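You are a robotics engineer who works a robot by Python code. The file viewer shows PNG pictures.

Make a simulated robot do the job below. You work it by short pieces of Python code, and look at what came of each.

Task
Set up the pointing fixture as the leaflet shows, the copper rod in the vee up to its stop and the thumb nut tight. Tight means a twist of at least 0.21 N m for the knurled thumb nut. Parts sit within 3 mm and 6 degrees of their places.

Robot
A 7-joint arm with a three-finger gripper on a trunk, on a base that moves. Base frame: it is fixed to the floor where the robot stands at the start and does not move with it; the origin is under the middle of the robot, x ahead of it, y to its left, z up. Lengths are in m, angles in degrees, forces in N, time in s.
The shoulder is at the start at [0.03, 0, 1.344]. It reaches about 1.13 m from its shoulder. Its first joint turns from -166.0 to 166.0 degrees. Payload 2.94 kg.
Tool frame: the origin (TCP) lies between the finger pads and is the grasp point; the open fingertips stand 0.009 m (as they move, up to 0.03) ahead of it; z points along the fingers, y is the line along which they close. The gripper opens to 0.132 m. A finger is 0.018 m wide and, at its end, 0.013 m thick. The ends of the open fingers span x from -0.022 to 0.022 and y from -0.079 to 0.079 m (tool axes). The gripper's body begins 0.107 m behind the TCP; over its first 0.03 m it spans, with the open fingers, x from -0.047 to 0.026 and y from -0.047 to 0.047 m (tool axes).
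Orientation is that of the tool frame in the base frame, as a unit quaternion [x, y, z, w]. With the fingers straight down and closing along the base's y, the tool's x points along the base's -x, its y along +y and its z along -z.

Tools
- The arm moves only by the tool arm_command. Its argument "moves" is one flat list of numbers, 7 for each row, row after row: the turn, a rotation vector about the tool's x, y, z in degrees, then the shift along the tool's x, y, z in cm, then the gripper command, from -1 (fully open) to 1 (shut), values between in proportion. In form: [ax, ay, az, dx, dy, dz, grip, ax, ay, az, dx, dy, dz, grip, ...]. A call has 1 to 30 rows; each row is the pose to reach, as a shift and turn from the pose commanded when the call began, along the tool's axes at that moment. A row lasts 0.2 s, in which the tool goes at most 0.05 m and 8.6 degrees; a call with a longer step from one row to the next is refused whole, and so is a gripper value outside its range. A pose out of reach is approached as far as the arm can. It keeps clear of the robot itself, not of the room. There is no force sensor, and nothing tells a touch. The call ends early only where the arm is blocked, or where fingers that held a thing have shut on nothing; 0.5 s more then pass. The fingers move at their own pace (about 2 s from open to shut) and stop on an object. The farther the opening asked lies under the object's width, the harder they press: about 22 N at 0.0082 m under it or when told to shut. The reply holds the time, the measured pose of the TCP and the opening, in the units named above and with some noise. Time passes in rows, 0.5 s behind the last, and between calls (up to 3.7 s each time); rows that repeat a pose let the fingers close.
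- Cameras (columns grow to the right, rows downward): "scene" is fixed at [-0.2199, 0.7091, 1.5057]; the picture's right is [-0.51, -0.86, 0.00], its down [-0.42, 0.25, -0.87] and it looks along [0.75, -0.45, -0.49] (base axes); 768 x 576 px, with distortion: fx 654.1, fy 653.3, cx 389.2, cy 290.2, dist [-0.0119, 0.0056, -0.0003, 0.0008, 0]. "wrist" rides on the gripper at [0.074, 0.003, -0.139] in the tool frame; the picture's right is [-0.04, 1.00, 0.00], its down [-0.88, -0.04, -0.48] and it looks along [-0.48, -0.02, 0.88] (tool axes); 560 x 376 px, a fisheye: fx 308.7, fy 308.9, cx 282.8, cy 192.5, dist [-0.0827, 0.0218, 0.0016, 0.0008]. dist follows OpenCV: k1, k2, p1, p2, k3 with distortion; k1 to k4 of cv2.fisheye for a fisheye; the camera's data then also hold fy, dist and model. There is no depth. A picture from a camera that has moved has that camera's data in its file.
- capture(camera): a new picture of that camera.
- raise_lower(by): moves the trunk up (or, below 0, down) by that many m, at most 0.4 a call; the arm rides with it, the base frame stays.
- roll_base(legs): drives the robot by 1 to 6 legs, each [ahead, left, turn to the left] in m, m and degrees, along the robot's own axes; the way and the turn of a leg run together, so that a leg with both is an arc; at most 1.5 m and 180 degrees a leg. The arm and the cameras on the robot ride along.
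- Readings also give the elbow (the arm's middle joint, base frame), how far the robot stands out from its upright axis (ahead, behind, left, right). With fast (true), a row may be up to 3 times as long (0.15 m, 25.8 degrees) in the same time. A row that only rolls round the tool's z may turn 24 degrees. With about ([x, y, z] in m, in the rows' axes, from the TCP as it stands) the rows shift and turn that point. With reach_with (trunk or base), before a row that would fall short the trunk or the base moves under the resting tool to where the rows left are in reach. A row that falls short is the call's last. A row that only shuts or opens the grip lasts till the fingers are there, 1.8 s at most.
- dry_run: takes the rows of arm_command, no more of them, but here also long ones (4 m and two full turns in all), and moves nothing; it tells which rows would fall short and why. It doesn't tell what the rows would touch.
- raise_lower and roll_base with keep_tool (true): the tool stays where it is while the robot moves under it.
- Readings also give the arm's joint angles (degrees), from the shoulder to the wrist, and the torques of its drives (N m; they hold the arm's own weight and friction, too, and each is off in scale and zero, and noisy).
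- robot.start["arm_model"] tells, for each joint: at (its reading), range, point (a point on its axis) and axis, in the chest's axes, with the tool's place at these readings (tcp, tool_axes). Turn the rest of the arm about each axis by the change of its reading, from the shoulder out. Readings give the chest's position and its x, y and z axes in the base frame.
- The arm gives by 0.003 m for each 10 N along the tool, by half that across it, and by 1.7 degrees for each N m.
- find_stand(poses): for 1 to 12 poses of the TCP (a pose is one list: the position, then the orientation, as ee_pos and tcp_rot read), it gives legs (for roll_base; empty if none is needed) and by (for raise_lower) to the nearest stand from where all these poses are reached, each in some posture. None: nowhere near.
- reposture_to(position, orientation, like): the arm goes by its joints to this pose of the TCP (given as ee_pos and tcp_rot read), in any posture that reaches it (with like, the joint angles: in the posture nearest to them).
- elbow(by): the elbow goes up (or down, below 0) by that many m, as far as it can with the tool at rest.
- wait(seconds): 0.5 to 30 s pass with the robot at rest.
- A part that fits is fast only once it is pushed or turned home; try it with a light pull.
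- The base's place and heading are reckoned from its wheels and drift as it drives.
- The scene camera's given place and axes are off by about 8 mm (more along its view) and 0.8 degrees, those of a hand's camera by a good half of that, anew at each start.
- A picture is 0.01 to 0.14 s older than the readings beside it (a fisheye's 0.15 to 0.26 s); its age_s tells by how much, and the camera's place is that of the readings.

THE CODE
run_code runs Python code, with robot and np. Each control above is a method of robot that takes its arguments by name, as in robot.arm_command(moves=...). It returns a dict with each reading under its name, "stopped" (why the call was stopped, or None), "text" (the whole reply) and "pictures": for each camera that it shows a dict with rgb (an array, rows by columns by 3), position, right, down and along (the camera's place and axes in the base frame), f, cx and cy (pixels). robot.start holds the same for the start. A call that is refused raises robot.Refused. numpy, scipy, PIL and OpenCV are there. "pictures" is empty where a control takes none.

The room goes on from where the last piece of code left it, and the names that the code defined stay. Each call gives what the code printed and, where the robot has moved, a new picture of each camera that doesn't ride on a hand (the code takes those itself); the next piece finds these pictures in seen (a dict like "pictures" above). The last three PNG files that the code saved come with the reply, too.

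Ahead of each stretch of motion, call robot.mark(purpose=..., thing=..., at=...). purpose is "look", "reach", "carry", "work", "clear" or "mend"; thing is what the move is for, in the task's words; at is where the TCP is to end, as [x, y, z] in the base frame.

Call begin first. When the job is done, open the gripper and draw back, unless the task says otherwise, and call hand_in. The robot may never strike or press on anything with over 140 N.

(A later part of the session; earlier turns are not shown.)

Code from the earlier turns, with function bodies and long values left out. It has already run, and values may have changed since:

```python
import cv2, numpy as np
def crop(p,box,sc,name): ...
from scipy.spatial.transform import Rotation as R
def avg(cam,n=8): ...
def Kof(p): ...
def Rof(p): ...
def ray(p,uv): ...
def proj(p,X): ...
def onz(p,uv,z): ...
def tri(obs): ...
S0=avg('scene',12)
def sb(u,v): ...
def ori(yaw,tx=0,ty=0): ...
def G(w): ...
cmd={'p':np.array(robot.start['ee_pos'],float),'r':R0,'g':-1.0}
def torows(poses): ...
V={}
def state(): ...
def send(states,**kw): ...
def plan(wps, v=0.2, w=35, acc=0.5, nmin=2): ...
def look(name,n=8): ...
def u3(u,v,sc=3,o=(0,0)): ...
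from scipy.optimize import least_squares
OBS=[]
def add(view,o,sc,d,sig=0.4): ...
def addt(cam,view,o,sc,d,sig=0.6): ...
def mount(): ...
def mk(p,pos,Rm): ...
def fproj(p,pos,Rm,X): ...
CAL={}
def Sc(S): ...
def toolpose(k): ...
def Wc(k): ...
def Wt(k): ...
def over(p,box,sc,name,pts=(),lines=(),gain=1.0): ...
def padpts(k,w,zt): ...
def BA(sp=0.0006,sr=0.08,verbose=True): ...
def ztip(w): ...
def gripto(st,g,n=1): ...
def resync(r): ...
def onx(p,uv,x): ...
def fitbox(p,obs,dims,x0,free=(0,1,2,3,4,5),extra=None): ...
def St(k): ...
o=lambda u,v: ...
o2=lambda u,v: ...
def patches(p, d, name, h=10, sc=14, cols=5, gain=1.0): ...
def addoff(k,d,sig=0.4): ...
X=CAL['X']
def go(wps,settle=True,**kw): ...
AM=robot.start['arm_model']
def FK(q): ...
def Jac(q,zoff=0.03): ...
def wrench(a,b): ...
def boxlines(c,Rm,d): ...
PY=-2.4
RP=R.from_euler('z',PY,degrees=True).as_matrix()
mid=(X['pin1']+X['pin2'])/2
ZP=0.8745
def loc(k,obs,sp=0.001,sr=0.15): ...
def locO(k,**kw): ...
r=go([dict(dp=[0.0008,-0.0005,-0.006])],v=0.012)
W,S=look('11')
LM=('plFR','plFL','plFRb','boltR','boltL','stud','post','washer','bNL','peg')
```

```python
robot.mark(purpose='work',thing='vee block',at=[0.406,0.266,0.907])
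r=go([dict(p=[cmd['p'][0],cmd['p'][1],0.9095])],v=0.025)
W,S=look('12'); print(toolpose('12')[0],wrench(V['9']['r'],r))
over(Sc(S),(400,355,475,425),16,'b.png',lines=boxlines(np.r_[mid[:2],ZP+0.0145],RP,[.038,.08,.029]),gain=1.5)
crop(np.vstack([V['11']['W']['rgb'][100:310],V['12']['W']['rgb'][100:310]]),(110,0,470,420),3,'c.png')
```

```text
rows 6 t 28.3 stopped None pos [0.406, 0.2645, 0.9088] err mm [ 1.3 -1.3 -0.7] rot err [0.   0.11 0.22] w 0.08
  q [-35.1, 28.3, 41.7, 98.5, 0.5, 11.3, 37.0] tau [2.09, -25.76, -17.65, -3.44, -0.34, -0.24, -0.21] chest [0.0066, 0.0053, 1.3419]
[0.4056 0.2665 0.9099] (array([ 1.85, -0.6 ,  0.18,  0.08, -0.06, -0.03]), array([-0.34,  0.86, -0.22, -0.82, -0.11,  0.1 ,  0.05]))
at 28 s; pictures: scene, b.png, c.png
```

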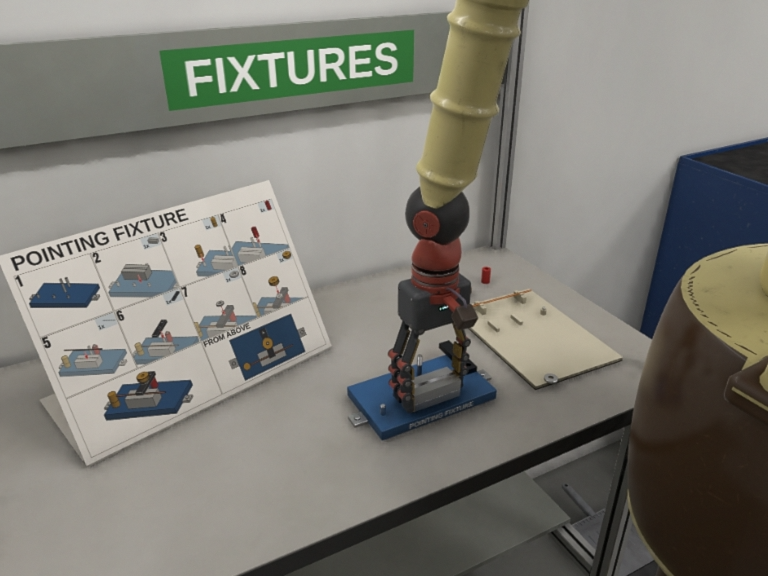

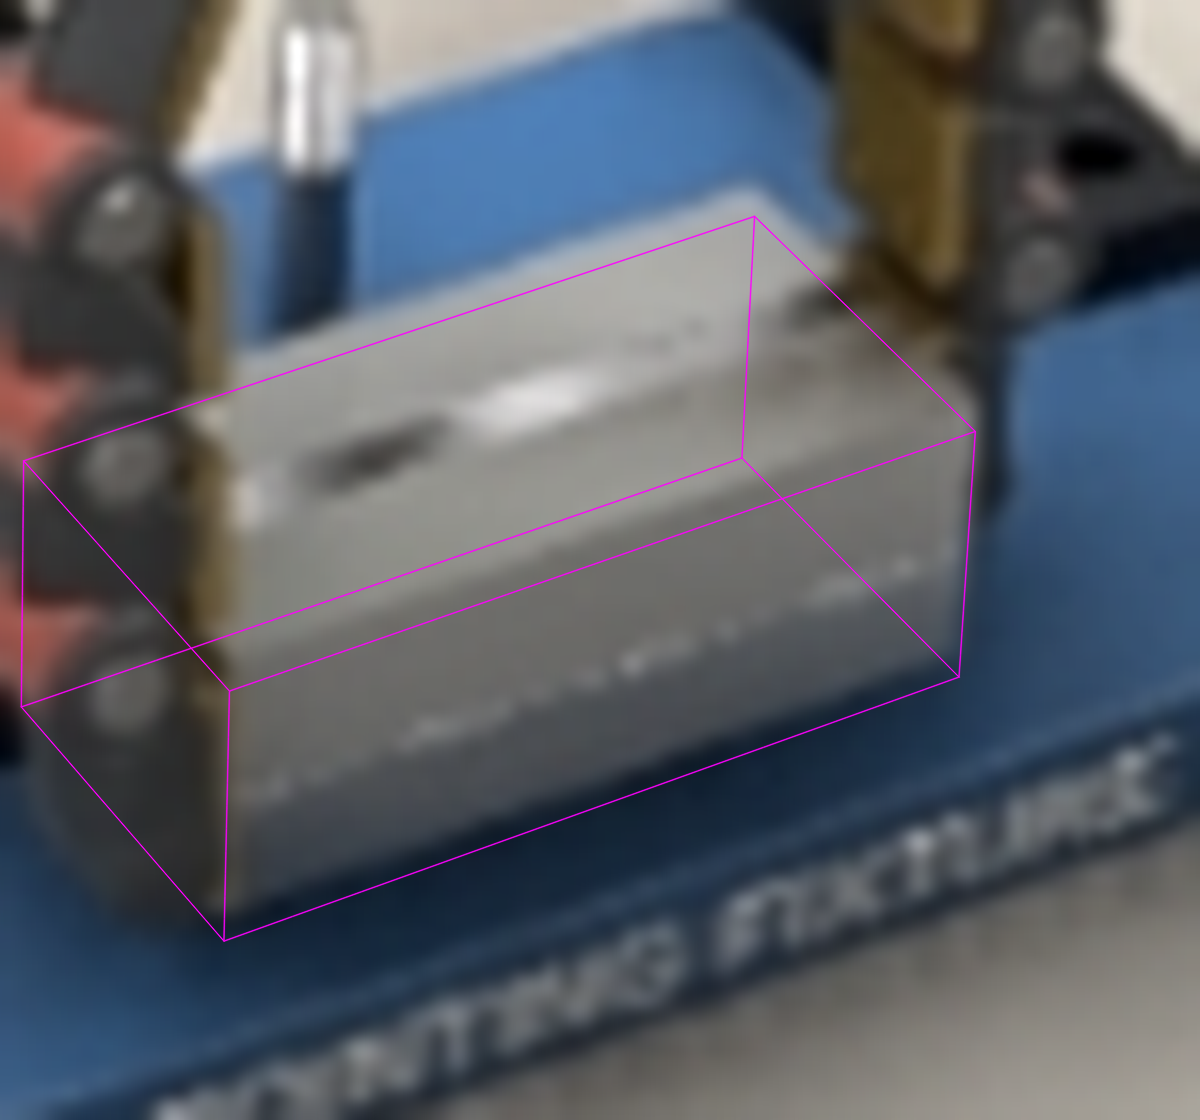

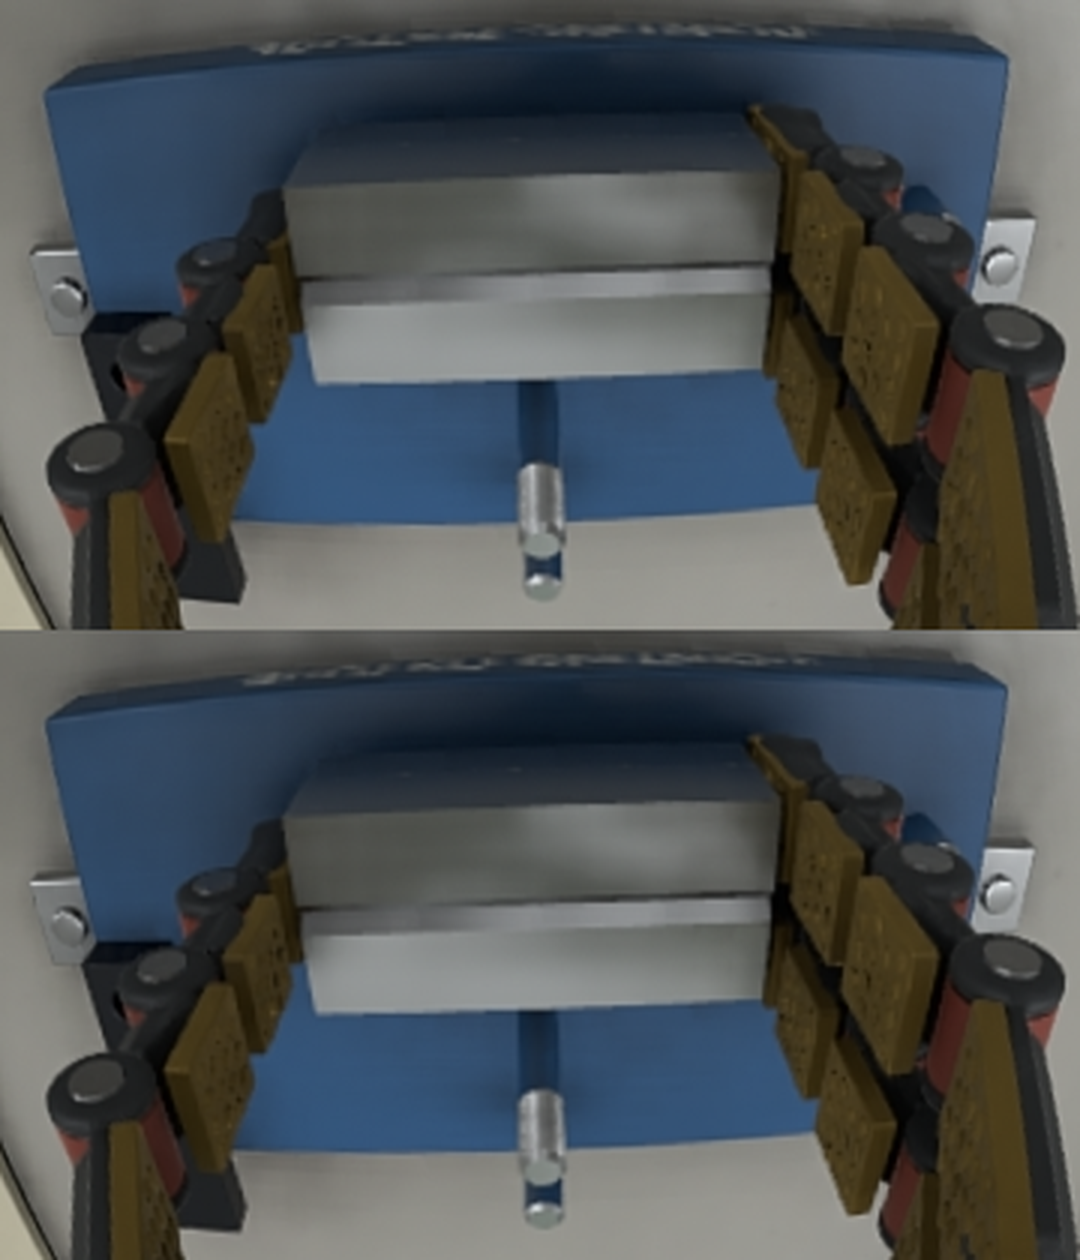

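```python
from scipy.ndimage import map_coordinates, gaussian_filter1d
def edgefind(p,uv,nrm,rng=2.0):
    s=np.arange(-rng-1.5,rng+1.501,0.1); img=p['rgb'].astype(float)
    xy=uv[:,None,:]+s[None,:,None]*nrm[:,None,:]
    prof=np.stack([map_coordinates(img[...,c],[xy[...,1],xy[...,0]],order=3,mode='nearest') for c in range(3)],-1)
    g=np.linalg.norm(gaussian_filter1d(prof,4,axis=1,order=1),axis=2)*10; g[:,np.abs(s)>rng]=0
    i=g.argmax(1); return s[i],g[np.arange(len(i)),i]
def efit(model,x0,scale,prior=None,rng=(2.5,1.5,1.2),gmin=4,verbose=True):
    # model(x) -> list of (camera, Nx3 polyline)
    x=np.array(x0,float); x0=x.copy(); scale=np.array(scale,float)
    for rg in rng:
        M=[]
        for p,L in model(x):
            uv=proj(p,L); t=np.gradient(uv,axis=0); t/=np.linalg.norm(t,axis=1,keepdims=True); n=np.c_[-t[:,1],t[:,0]]
            d,g=edgefind(p,uv,n,rg); M.append((uv+d[:,None]*n,n,((g>gmin)&(np.abs(d)<rg-.05))*1.0))
        def parts(x): return [((proj(p,L)-m)*n).sum(1)*w for (p,L),(m,n,w) in zip(model(x),M)]
        def f(x): return np.r_[np.concatenate(parts(x))/0.4,(x-x0)/(scale if prior is None else np.array(prior))]
        s=least_squares(f,x,x_scale=scale,loss='soft_l1'); x=s.x
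    if verbose: print('edge means',[(round(float(e.sum()/max(1,w.sum())),2),int(w.sum())) for e,(m,n,w) in zip(parts(x),M)],'sd',np.sqrt(np.diag(np.linalg.inv(s.jac.T@s.jac))))
    return x
def seg(a,b,t0=0.08,t1=0.92,n=16): return np.array(a)+np.linspace(t0,t1,n)[:,None]*(np.array(b)-np.array(a))
def Rz(a): return R.from_euler('z',a,degrees=True).as_matrix()
cS=Sc(S0); c0=Wc('0'); c1=Wc('1'); c8=Wc('8'); c9=Wc('9'); c10=Wc('10'); c4=Wc('4')
def strapm(x):
    P=lambda a,b,z:np.r_[x[:2],0]+Rz(x[2])@np.array([a*x[3]/2,b*x[4]/2,x[5] if z else x[6]])
    return [(cS,seg(P(-1,1,0),P(1,1,0))),(cS,seg(P(-1,-1,1),P(1,-1,1))),(cS,seg(P(-1,-1,0),P(-1,1,0),n=6)),(cS,seg(P(1,-1,1),P(1,1,1),n=6)),
     (c1,seg(P(-1,1,1),P(1,1,1))),(c1,seg(P(-1,-1,0),P(1,-1,0),.75,.97,8)),(c1,seg(P(1,-1,1),P(1,1,1),n=6)),(c1,seg(P(-1,-1,0),P(-1,1,0),n=6)),
     (c0,seg(P(-1,1,1),P(1,1,1))),(c0,seg(P(-1,-1,0),P(1,-1,0),.8,.97,6)),
     (c4,seg(P(1,-1,1),P(1,1,1),n=8)),(c4,seg(P(-1,-1,1),P(1,-1,1),.55,.97)),(c4,seg(P(-1,1,0),P(1,1,0),.55,.97)),
     (c8,seg(P(-1,-1,0),P(-1,1,0),n=8)),(c9,seg(P(-1,-1,0),P(-1,1,0),.1,.6,6)),(c10,seg(P(-1,-1,0),P(-1,1,0),.1,.7,6))]
xs=efit(strapm,[0.465,0.1735,-3,0.084,0.02,0.8854,0.875],[.003,.003,2,.003,.003,.003,.003]); print(xs); STRAP=xs
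def platem(x):
    P=lambda a,b,z:np.r_[x[:2],0]+Rz(x[2])@np.array([a*x[3]/2,b*x[4]/2,x[5] if z else x[6]])
    return [(cS,seg(P(-1,1,0),P(-1,-1,0))),(cS,seg(P(1,1,1),P(1,-1,1),.05,.8)),(cS,seg(P(-1,1,0),P(1,1,0),.03,.3,6)),(cS,seg(P(-1,1,0),P(1,1,0),.7,.97,6)),(cS,seg(P(-1,-1,1),P(1,-1,1),.03,.4,8)),
      (c1,seg(P(1,1,1),P(1,-1,1),.05,.8)),(c1,seg(P(-1,1,1),P(-1,-1,1))),(c1,seg(P(-1,1,1),P(1,1,1))),(c1,seg(P(-1,-1,0),P(1,-1,0),.03,.3,6)),(c1,seg(P(-1,-1,0),P(1,-1,0),.7,.97,6)),
      (c0,seg(P(-1,-1,0),P(1,-1,0),.03,.3,6)),(c0,seg(P(-1,-1,0),P(1,-1,0),.7,.97,6))]+[(c,seg(P(-1,s,1),P(1,s,1),.03,.35,10)) for c in(c8,c9,c10) for s in(1,-1)]+[(c,seg(P(1,1,1),P(1,-1,1),.25,.75)) for c in(c9,c10)]+[(c,seg(P(-1,1,0),P(-1,-1,0),a,a+.15,8)) for c in(c9,c10) for a in(.02,.83)]
xp=efit(platem,[0.431,0.265,-2.4,0.115,0.198,0.8745,0.859],[.003,.003,2,.003,.003,.003,.003]); print(xp); PLATE=xp
```

```text
edge means [(-0.07, 16), (-0.02, 16), (-0.01, 6), (-0.08, 6), (0.01, 16), (-0.14, 8), (0.22, 6), (0.39, 6), (-0.08, 16), (-0.18, 6), (-0.05, 8), (0.06, 16), (0.02, 16), (-0.29, 8), (-0.08, 6), (0.16, 6)] sd [0.0001 0.0001 0.1654 0.0002 0.0002 0.0002 0.0002]
[ 0.4644  0.1737 -3.0123  0.0851  0.02    0.885   0.8763]
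edge means [(-0.01, 15), (0.17, 15), (-0.12, 6), (-0.12, 6), (-0.24, 8), (-0.01, 16), (-0.36, 16), (0.31, 16), (-0.14, 6), (-0.22, 6), (-0.19, 6), (-0.2, 6), (0.12, 10), (-0.26, 10), (-0.16, 10), (0.36, 10), (-0.08, 10), (0.16, 10), (-0.14, 16), (-0.04, 14), (0.14, 8), (0.23, 8), (-0.1, 8), (0.04, 8)] sd [0.0001 0.0001 0.0363 0.0002 0.0002 0.0002 0.0002]
[ 0.4312  0.2646 -2.2593  0.1167  0.1995  0.8743  0.859 ]
at 28 s; pictures: none, as the robot has not moved
```

```python
ZP=0.8756; ZT=0.8590
r=go([dict(p=[cmd['p'][0],cmd['p'][1],0.8945])],v=0.025)
W,S=look('13'); print(toolpose('13')[0],wrench(V['9']['r'],r))
def shift(a,b,box):
    A=a['rgb'][box[1]:box[3],box[0]:box[2]].mean(2).astype(np.float32); B=b['rgb'].mean(2).astype(np.float32)
    M=np.float32([[1,0,box[0]],[0,1,box[1]]]); cc,M=cv2.findTransformECC(A,B,M,cv2.MOTION_TRANSLATION,(3,100,1e-6),None,1); return (M[:,2]-box[:2]).round(2),round(cc,3)
for k in('10','12','13'): print(k,shift(V['11']['S'],V[k]['S'],(426,362,451,376)))
over(Sc(S),(400,355,475,425),16,'b.png',lines=boxlines(np.r_[mid[:2],ZP+0.0145],RP,[.038,.08,.029]),gain=1.5)
crop(np.vstack([V['11']['W']['rgb'][100:310],V['13']['W']['rgb'][100:310]]),(110,0,470,420),3,'c.png')
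```

```text
rows 7 t 29.8 stopped None pos [0.4062, 0.2664, 0.9044] err mm [1.5 0.6 9.9] rot err [0.   0.   0.22] w 0.08
  q [-35.2, 29.4, 41.8, 97.4, 0.1, 11.2, 37.4] tau [3.29, -16.55, -11.73, -3.35, -0.06, -1.73, -0.3] chest [0.0028, 0.0031, 1.343]
[0.4056 0.2665 0.9044] (array([-2.61, -2.76, 26.07, -0.  , -0.08,  0.01]), array([ 0.49,  0.48, -0.09, -0.53,  0.16,  0.06, -0.08]))
10 (array([ 0.3 , -0.01]), 0.994)
12 (array([ 0.67, -0.61]), 0.957)
13 (array([0.14, 0.03]), 0.99)
at 30 s; pictures: scene, b.png, c.png
```

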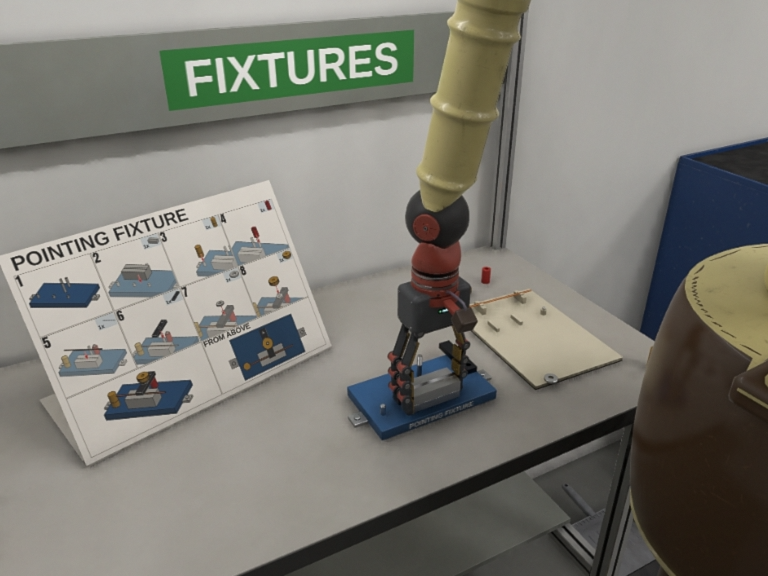

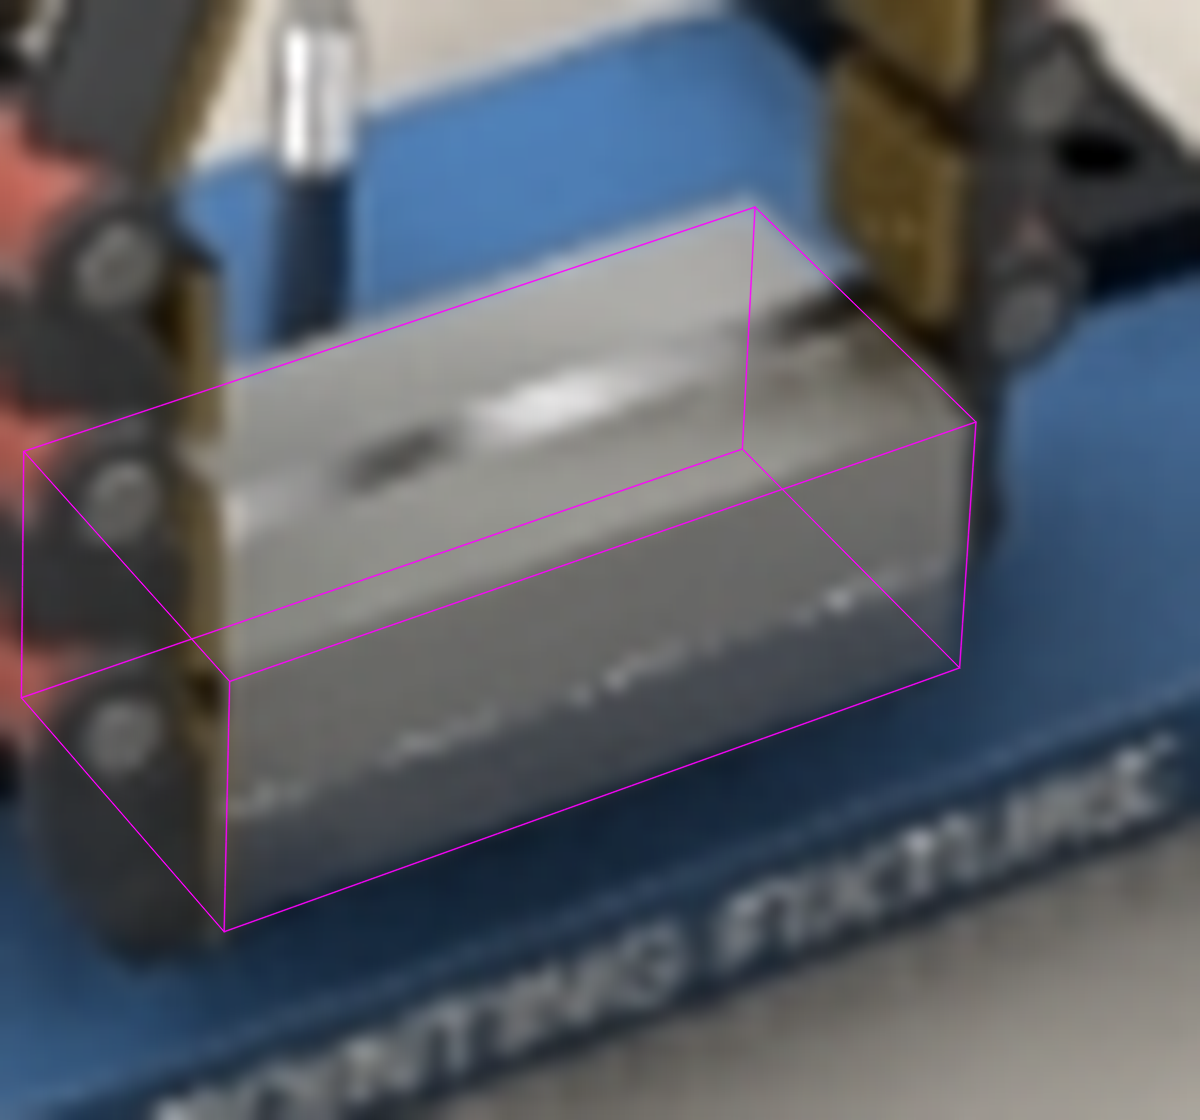

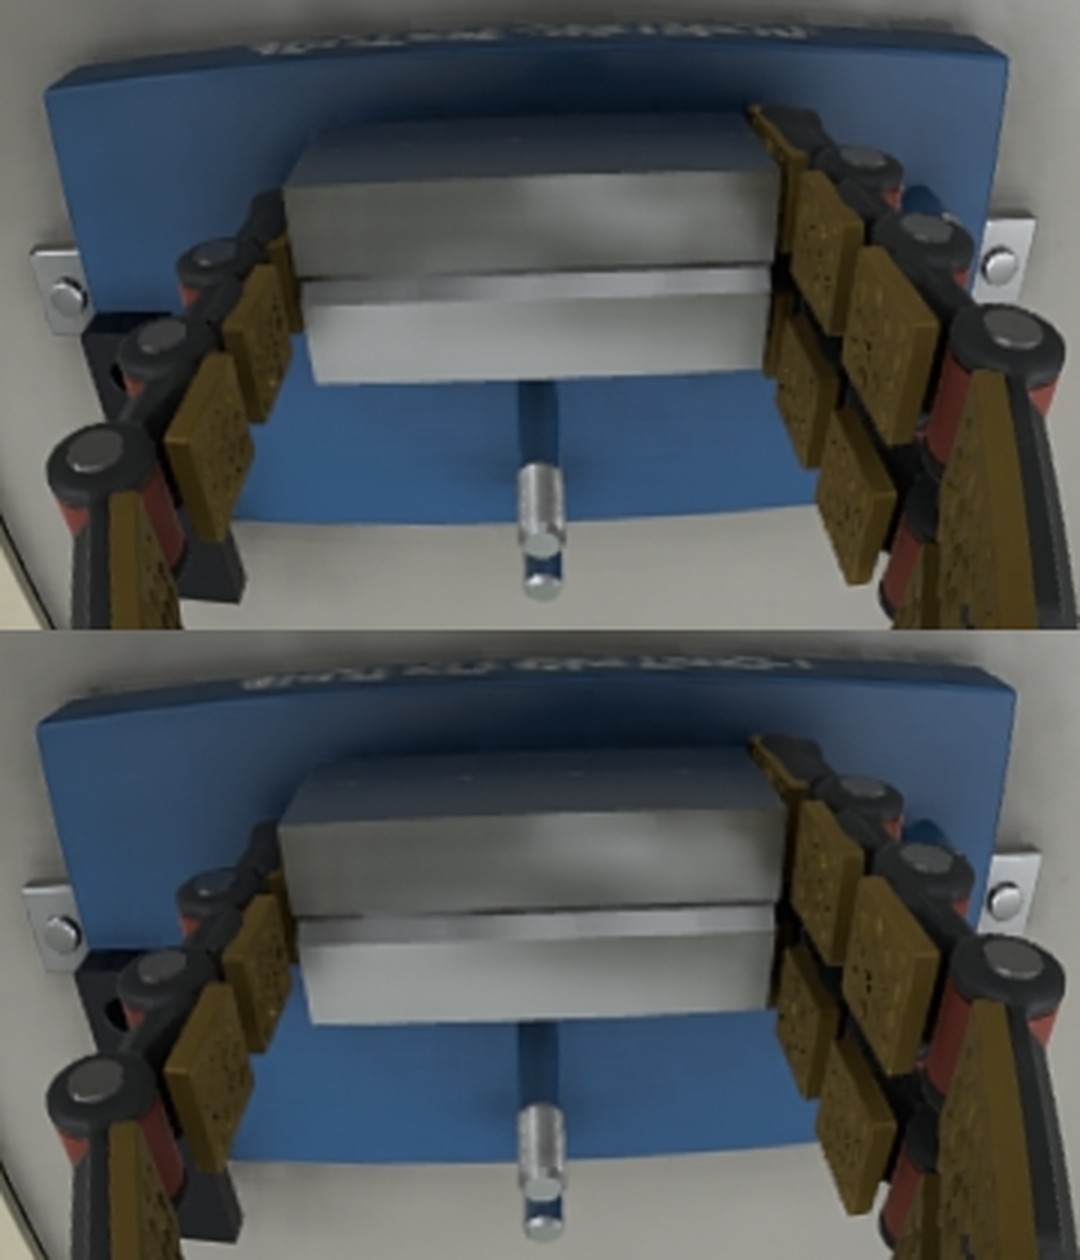

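```python
crop(V['1']['W'],(115,0,165,25),24,'a.png')
print(onz(c1,u3(433,16),ZT),onz(c1,u3(402,14),ZT+0.04),onz(c1,u3(402,14),ZT+0.045))
print(onz(cS,(560+604/7,290+545/7),ZT))
pp=np.array([0.31,-0.12,0.9])
print(robot.dry_run(moves=torows([(cmd['p']+[0,0,.08],ori(-2),0),(pp+[0,0,.08],ori(-2),0),(pp,ori(-2),0)]))['text'])
```

```text
[ 0.3005 -0.1055  0.859 ] [ 0.3038 -0.1015  0.899 ] [ 0.305  -0.0991  0.904 ]
[ 0.3036 -0.094   0.859 ]
every row is in reach
at 30 s; pictures: scene, a.png
```

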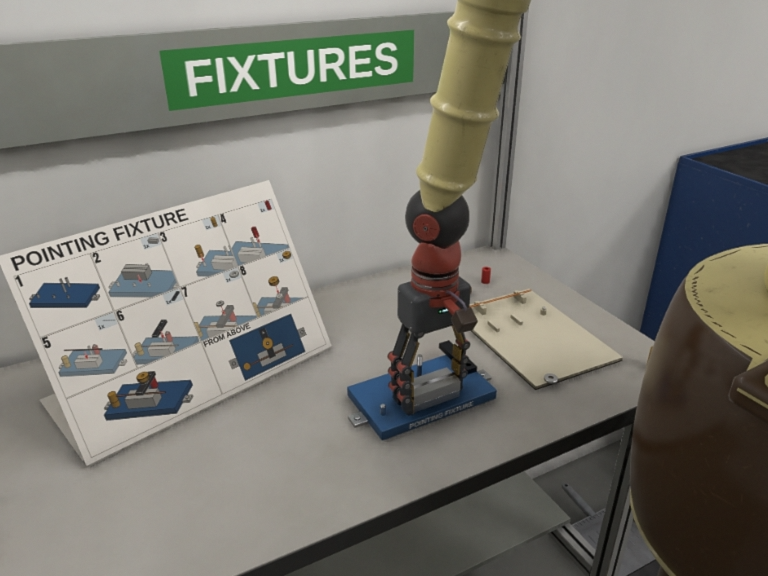

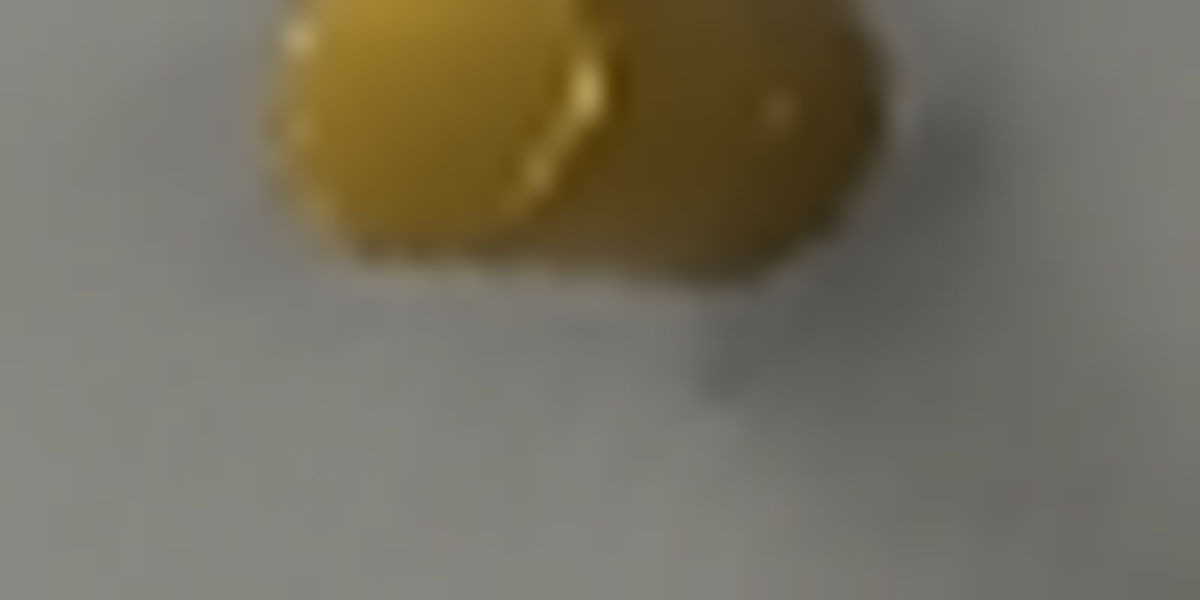

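```python
def chain(*parts):
    # parts: ('m',wps,kw) or ('g',value,n); returns rows' states without moving
    save=dict(cmd); st=[]
    for p in parts:
        if p[0]=='m': st+=plan(p[1],**(p[2] if len(p)>2 else {}))
        elif p[0]=='g': st=gripto(st,p[1],p[2] if len(p)>2 else 1)
        elif p[0]=='s': st=st[:-1]+[st[-1]+0.12*(st[-2]-st[-1]),st[-1]]
        s=st[-1]; cmd.update(p=s[:3].copy(),yaw=s[3],tx=s[4],ty=s[5],g=s[6])
    cmd.update(save); return st
def run(*parts):
    st=chain(*parts); assert len(st)<=30,len(st)
    r=send(st)
    if r['stopped']: print(r['text']); resync(r)
    return r
robot.mark(purpose='clear',thing='vee block',at=[0.405,0.266,0.96])
r=run(('m',[dict(p=[cmd['p'][0],cmd['p'][1],0.904])],dict(v=0.05,acc=0.2)),('g',G(0.096)))
robot.mark(purpose='reach',thing='brass stop',at=[0.300,-0.105,0.905])
r=run(('m',[dict(dp=[0,0,0.04]),dict(p=[0.39,0.21,0.985],g=G(0.09)),dict(p=[0.315,-0.05,0.985],g=G(0.046)),dict(p=[0.299,-0.105,0.95])],dict(v=0.22)),('s',))
W,S=look('14'); crop(W,(0,0,560,376),3,'a.png'); crop(W,(230,110,350,210),10,'b.png'); print(toolpose('14')[0]-cmd['p'])
```

```text
rows 3 t 31.0 stopped None pos [0.4055, 0.2661, 0.9036] err mm [ 0.8  0.3 -0.4] rot err [0.   0.11 0.22] w 0.0958
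  q [-35.2, 29.1, 41.9, 97.8, 0.3, 11.0, 37.2] tau [3.88, -24.04, -16.34, -2.99, -0.26, -0.63, -0.34] chest [0.0059, 0.0056, 1.3417]
rows 14 t 34.3 stopped None pos [0.2994, -0.1075, 0.9494] err mm [ 0.4 -2.5 -0.6] rot err [ 0.    0.23 -0.01] w 0.0453
  q [22.0, 10.3, 51.2, 119.8, -4.7, -1.4, -15.0] tau [2.62, -15.32, -12.81, -0.13, -0.33, -0.5, -0.32] chest [0.0044, -0.0007, 1.3431]
[-0.0002 -0.0021 -0.0013]
at 34 s; pictures: scene, a.png, b.png
```

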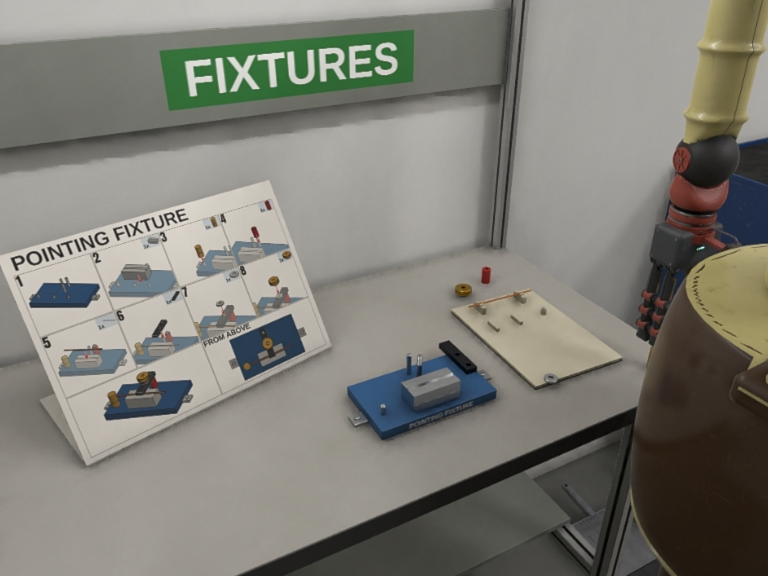

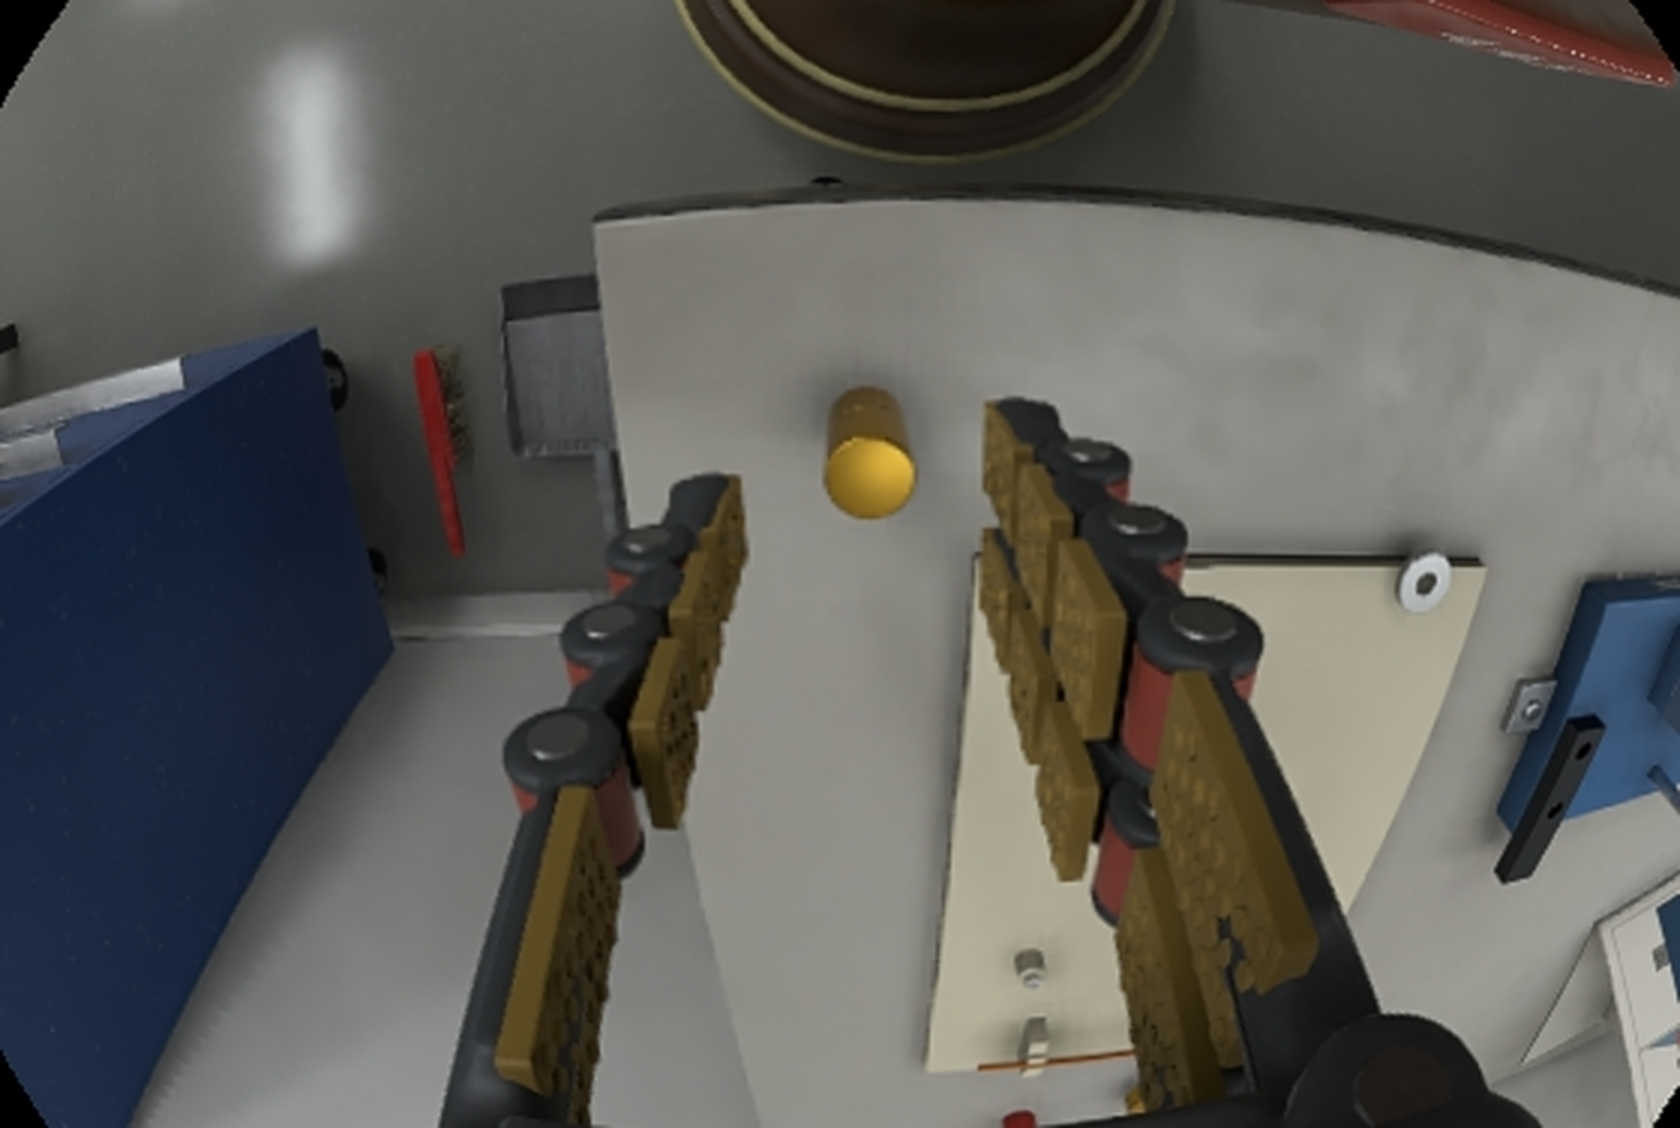

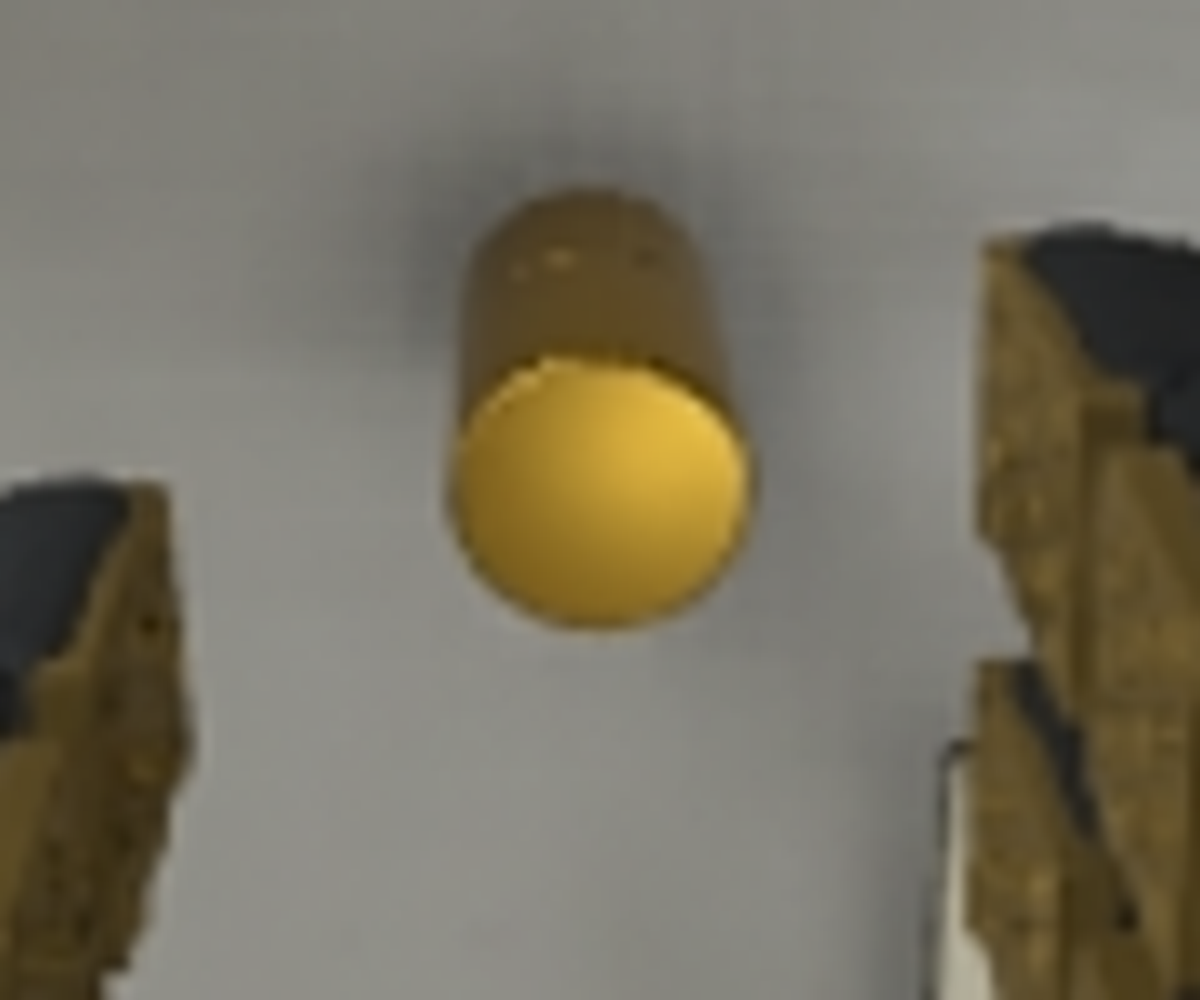

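```python
def cylparts(p,base,axis,r,h,ch=0.0004):
    base=np.array(base,float); a=np.array(axis,float); a=a/np.linalg.norm(a)
    v=p['position']-base; v=v-a*(v@a); D=np.linalg.norm(v); e1=v/D; e2=np.cross(a,e1); t=np.arccos(min(1,r/D))
    def arc(z,a0,a1,n=14,rr=r-ch): 
        th=np.linspace(a0,a1,n); return base+a*z+rr*(np.cos(th)[:,None]*e1+np.sin(th)[:,None]*e2)
    side=lambda s,t0=.1,t1=.9: seg(arc(0,s*t,s*t,1,r)[0],arc(h,s*t,s*t,1,r)[0],t0,t1,10)
    return dict(arc=arc,side=side,topfar=arc(h,t+.1,2*np.pi-t-.1),topnear=arc(h,-t+.2,t-.2),botnear=arc(0,-t+.1,t-.1),s1=side(1),s2=side(-1))
add('14',(0,0),3,dict(washer=(1426,583),bNL=(1486,565),bNR=(974,559),bFR=(927,1070),h1=(1586,749),h2=(1555,810),plFR=(1604,598),boltR=(1533,710),rodR=(978,1068),peg=(1033,981)),0.5)
locO('14'); c14=Wc('14'); c1=Wc('1')
def m(x):
    a=cylparts(c14,[x[0],x[1],ZT],[0,0,1],x[2],x[3]); b=cylparts(c1,[x[0],x[1],ZT],[0,0,1],x[2],x[3])
    return [(c14,a[k]) for k in('topfar','topnear','botnear','s1','s2')]+[(c1,b['arc'](x[3],2.6,3.7,8)),(c1,b['arc'](0,-.5,.5,8))]
t=onz(c14,u3(601,490,10,(230,110)),ZT+.037); print(t)
STOP=efit(m,[t[0],t[1],0.01,0.037],[.003,.003,.002,.005],rng=(3,2,1.2)); print(STOP)
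over(c14,(230,110,350,210),10,'b.png',lines=[L for p,L in m(STOP) if p is c14])
```

```text
14 tcp [ 0.2989 -0.1056  0.9497] tcp-cmd [-0.0994 -0.5753 -0.3   ] rot [ 0.06  0.31 -0.09] rms 1.07
[ 0.301 -0.104  0.896]
edge means [(-0.14, 14), (-0.25, 14), (-0.15, 14), (0.51, 10), (-0.39, 10), (0.21, 8), (-0.33, 8)] sd [0.0002 0.0001 0.0001 0.0004]
[ 0.301  -0.1043  0.0099  0.0384]
at 34 s; pictures: b.png
```

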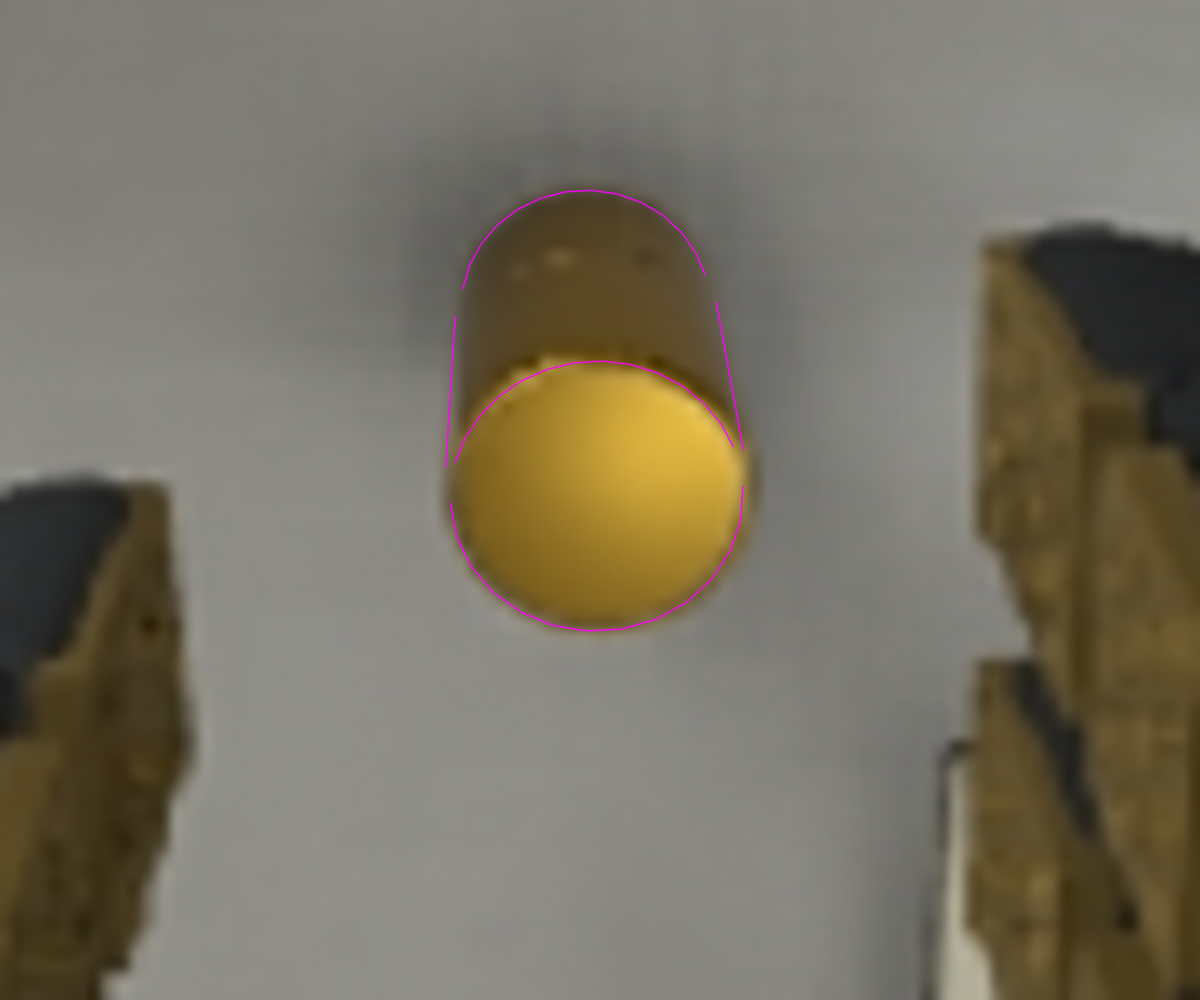

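```python
def bias(k): return toolpose(k)[0]-V[k]['state'][:3]
tg=np.array([0.301,-0.1046,0.9055])
robot.mark(purpose='reach',thing='brass stop',at=list(map(float,tg))); t=tg-bias('14')
r=run(('m',[dict(p=t+[0,0,.025]),dict(p=t,g=G(0.036))],dict(v=0.08)),('g',1.0,2))
W,S=look('15'); crop(W,(220,110,360,240),9,'b.png')
```

```text
rows 8 t 37.6 stopped None pos [0.3017, -0.1049, 0.9057] err mm [ 0.6 -0.9 -0.1] rot err [ 0.01  0.34 -0.12] w 0.0186
  q [21.1, 16.9, 55.1, 114.0, 0.8, -5.9, -19.4] tau [2.36, -16.17, -12.53, 1.3, -0.7, -0.49, -0.12] chest [0.0034, -0.0003, 1.3459]
at 38 s; pictures: scene, b.png
```

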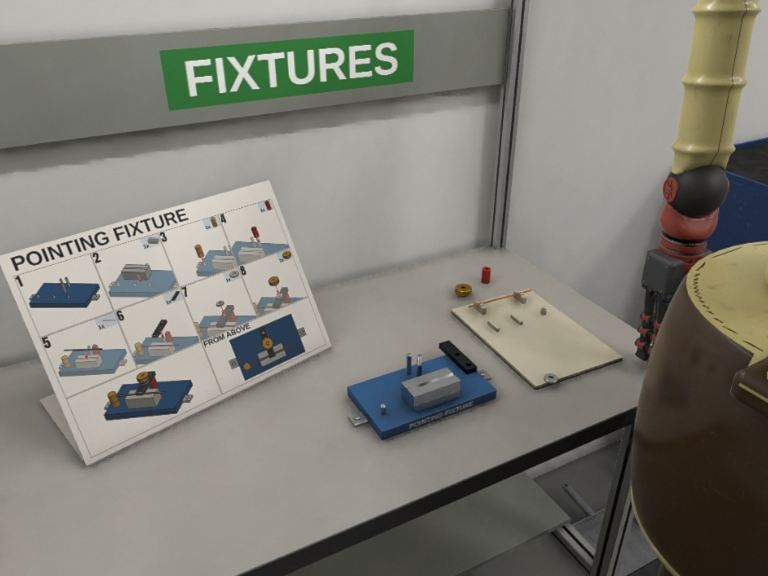

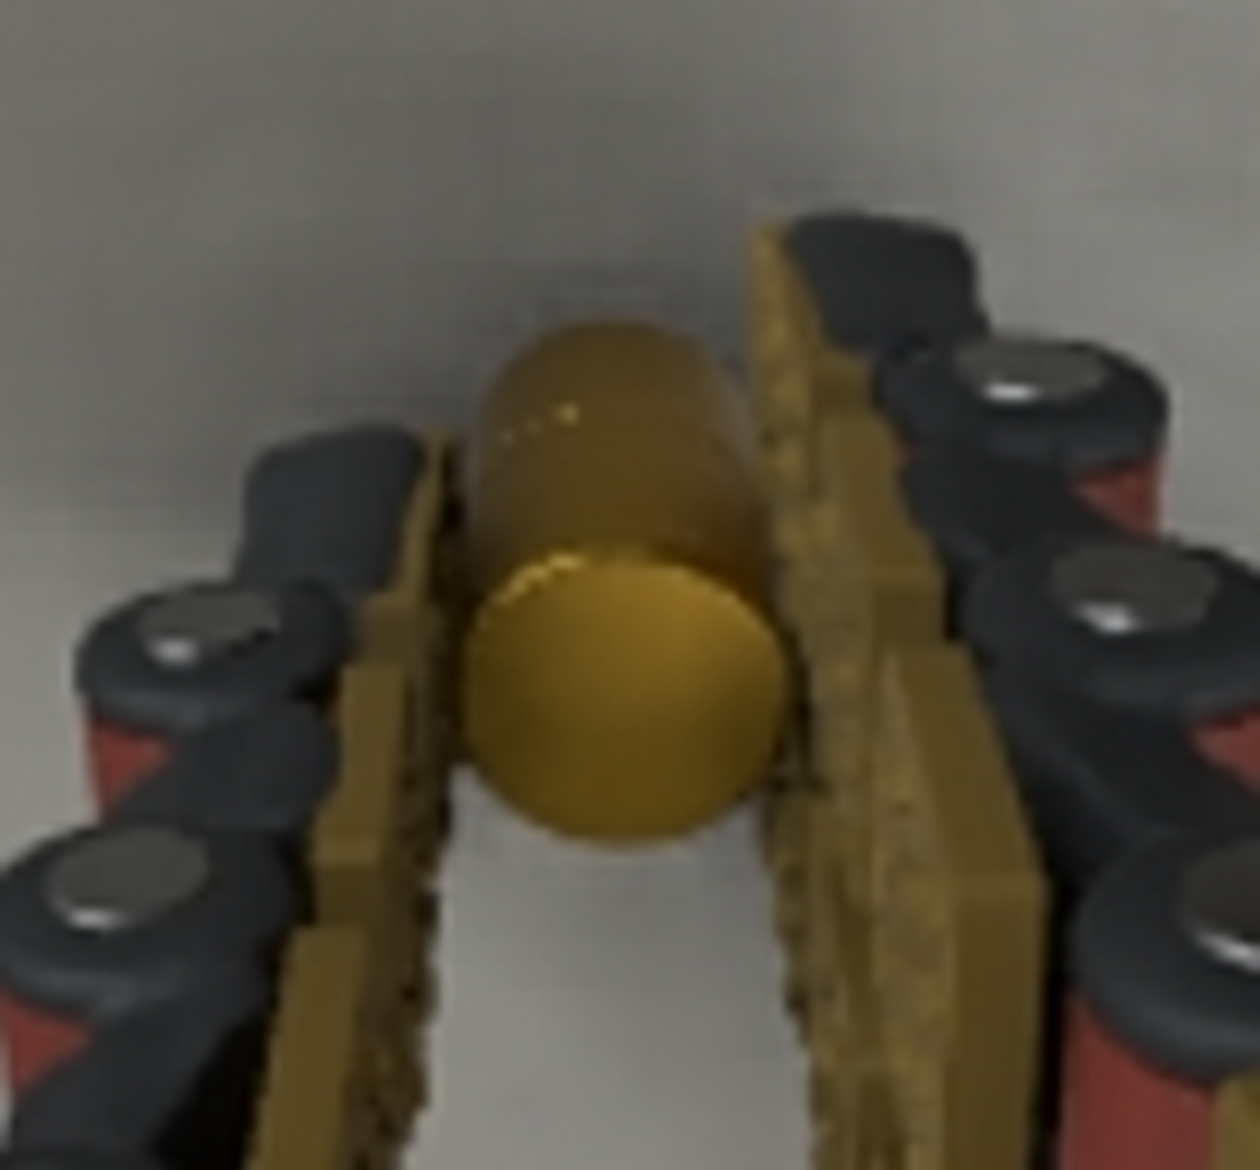

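```python
robot.mark(purpose='carry',thing='brass stop',at=[0.4086,0.346,0.922])
r=run(('m',[dict(dp=[0.002,0.003,0.025]),dict(p=[0.375,0.16,0.972]),dict(p=[0.4076,0.3461,0.972])],dict(v=0.17,acc=0.7)),('s',))
W,S=look('16'); crop(W,(0,0,560,376),3,'a.png'); crop(W,(220,100,360,230),9,'b.png'); crop(S,(345,330,425,430),12,'c.png')
```

```text
rows 19 t 42.3 stopped None pos [0.4076, 0.3456, 0.9707] err mm [ 0.  -0.5 -1.3] rot err [ 0.    0.11 -0.01] w 0.0186
  q [-42.4, 27.6, 32.9, 98.5, 0.2, 20.8, 44.6] tau [3.79, -25.71, -18.93, -6.22, -0.31, -0.76, -0.26] chest [0.005, 0.0051, 1.3402]
at 42 s; pictures: scene, a.png, b.png, c.png
```

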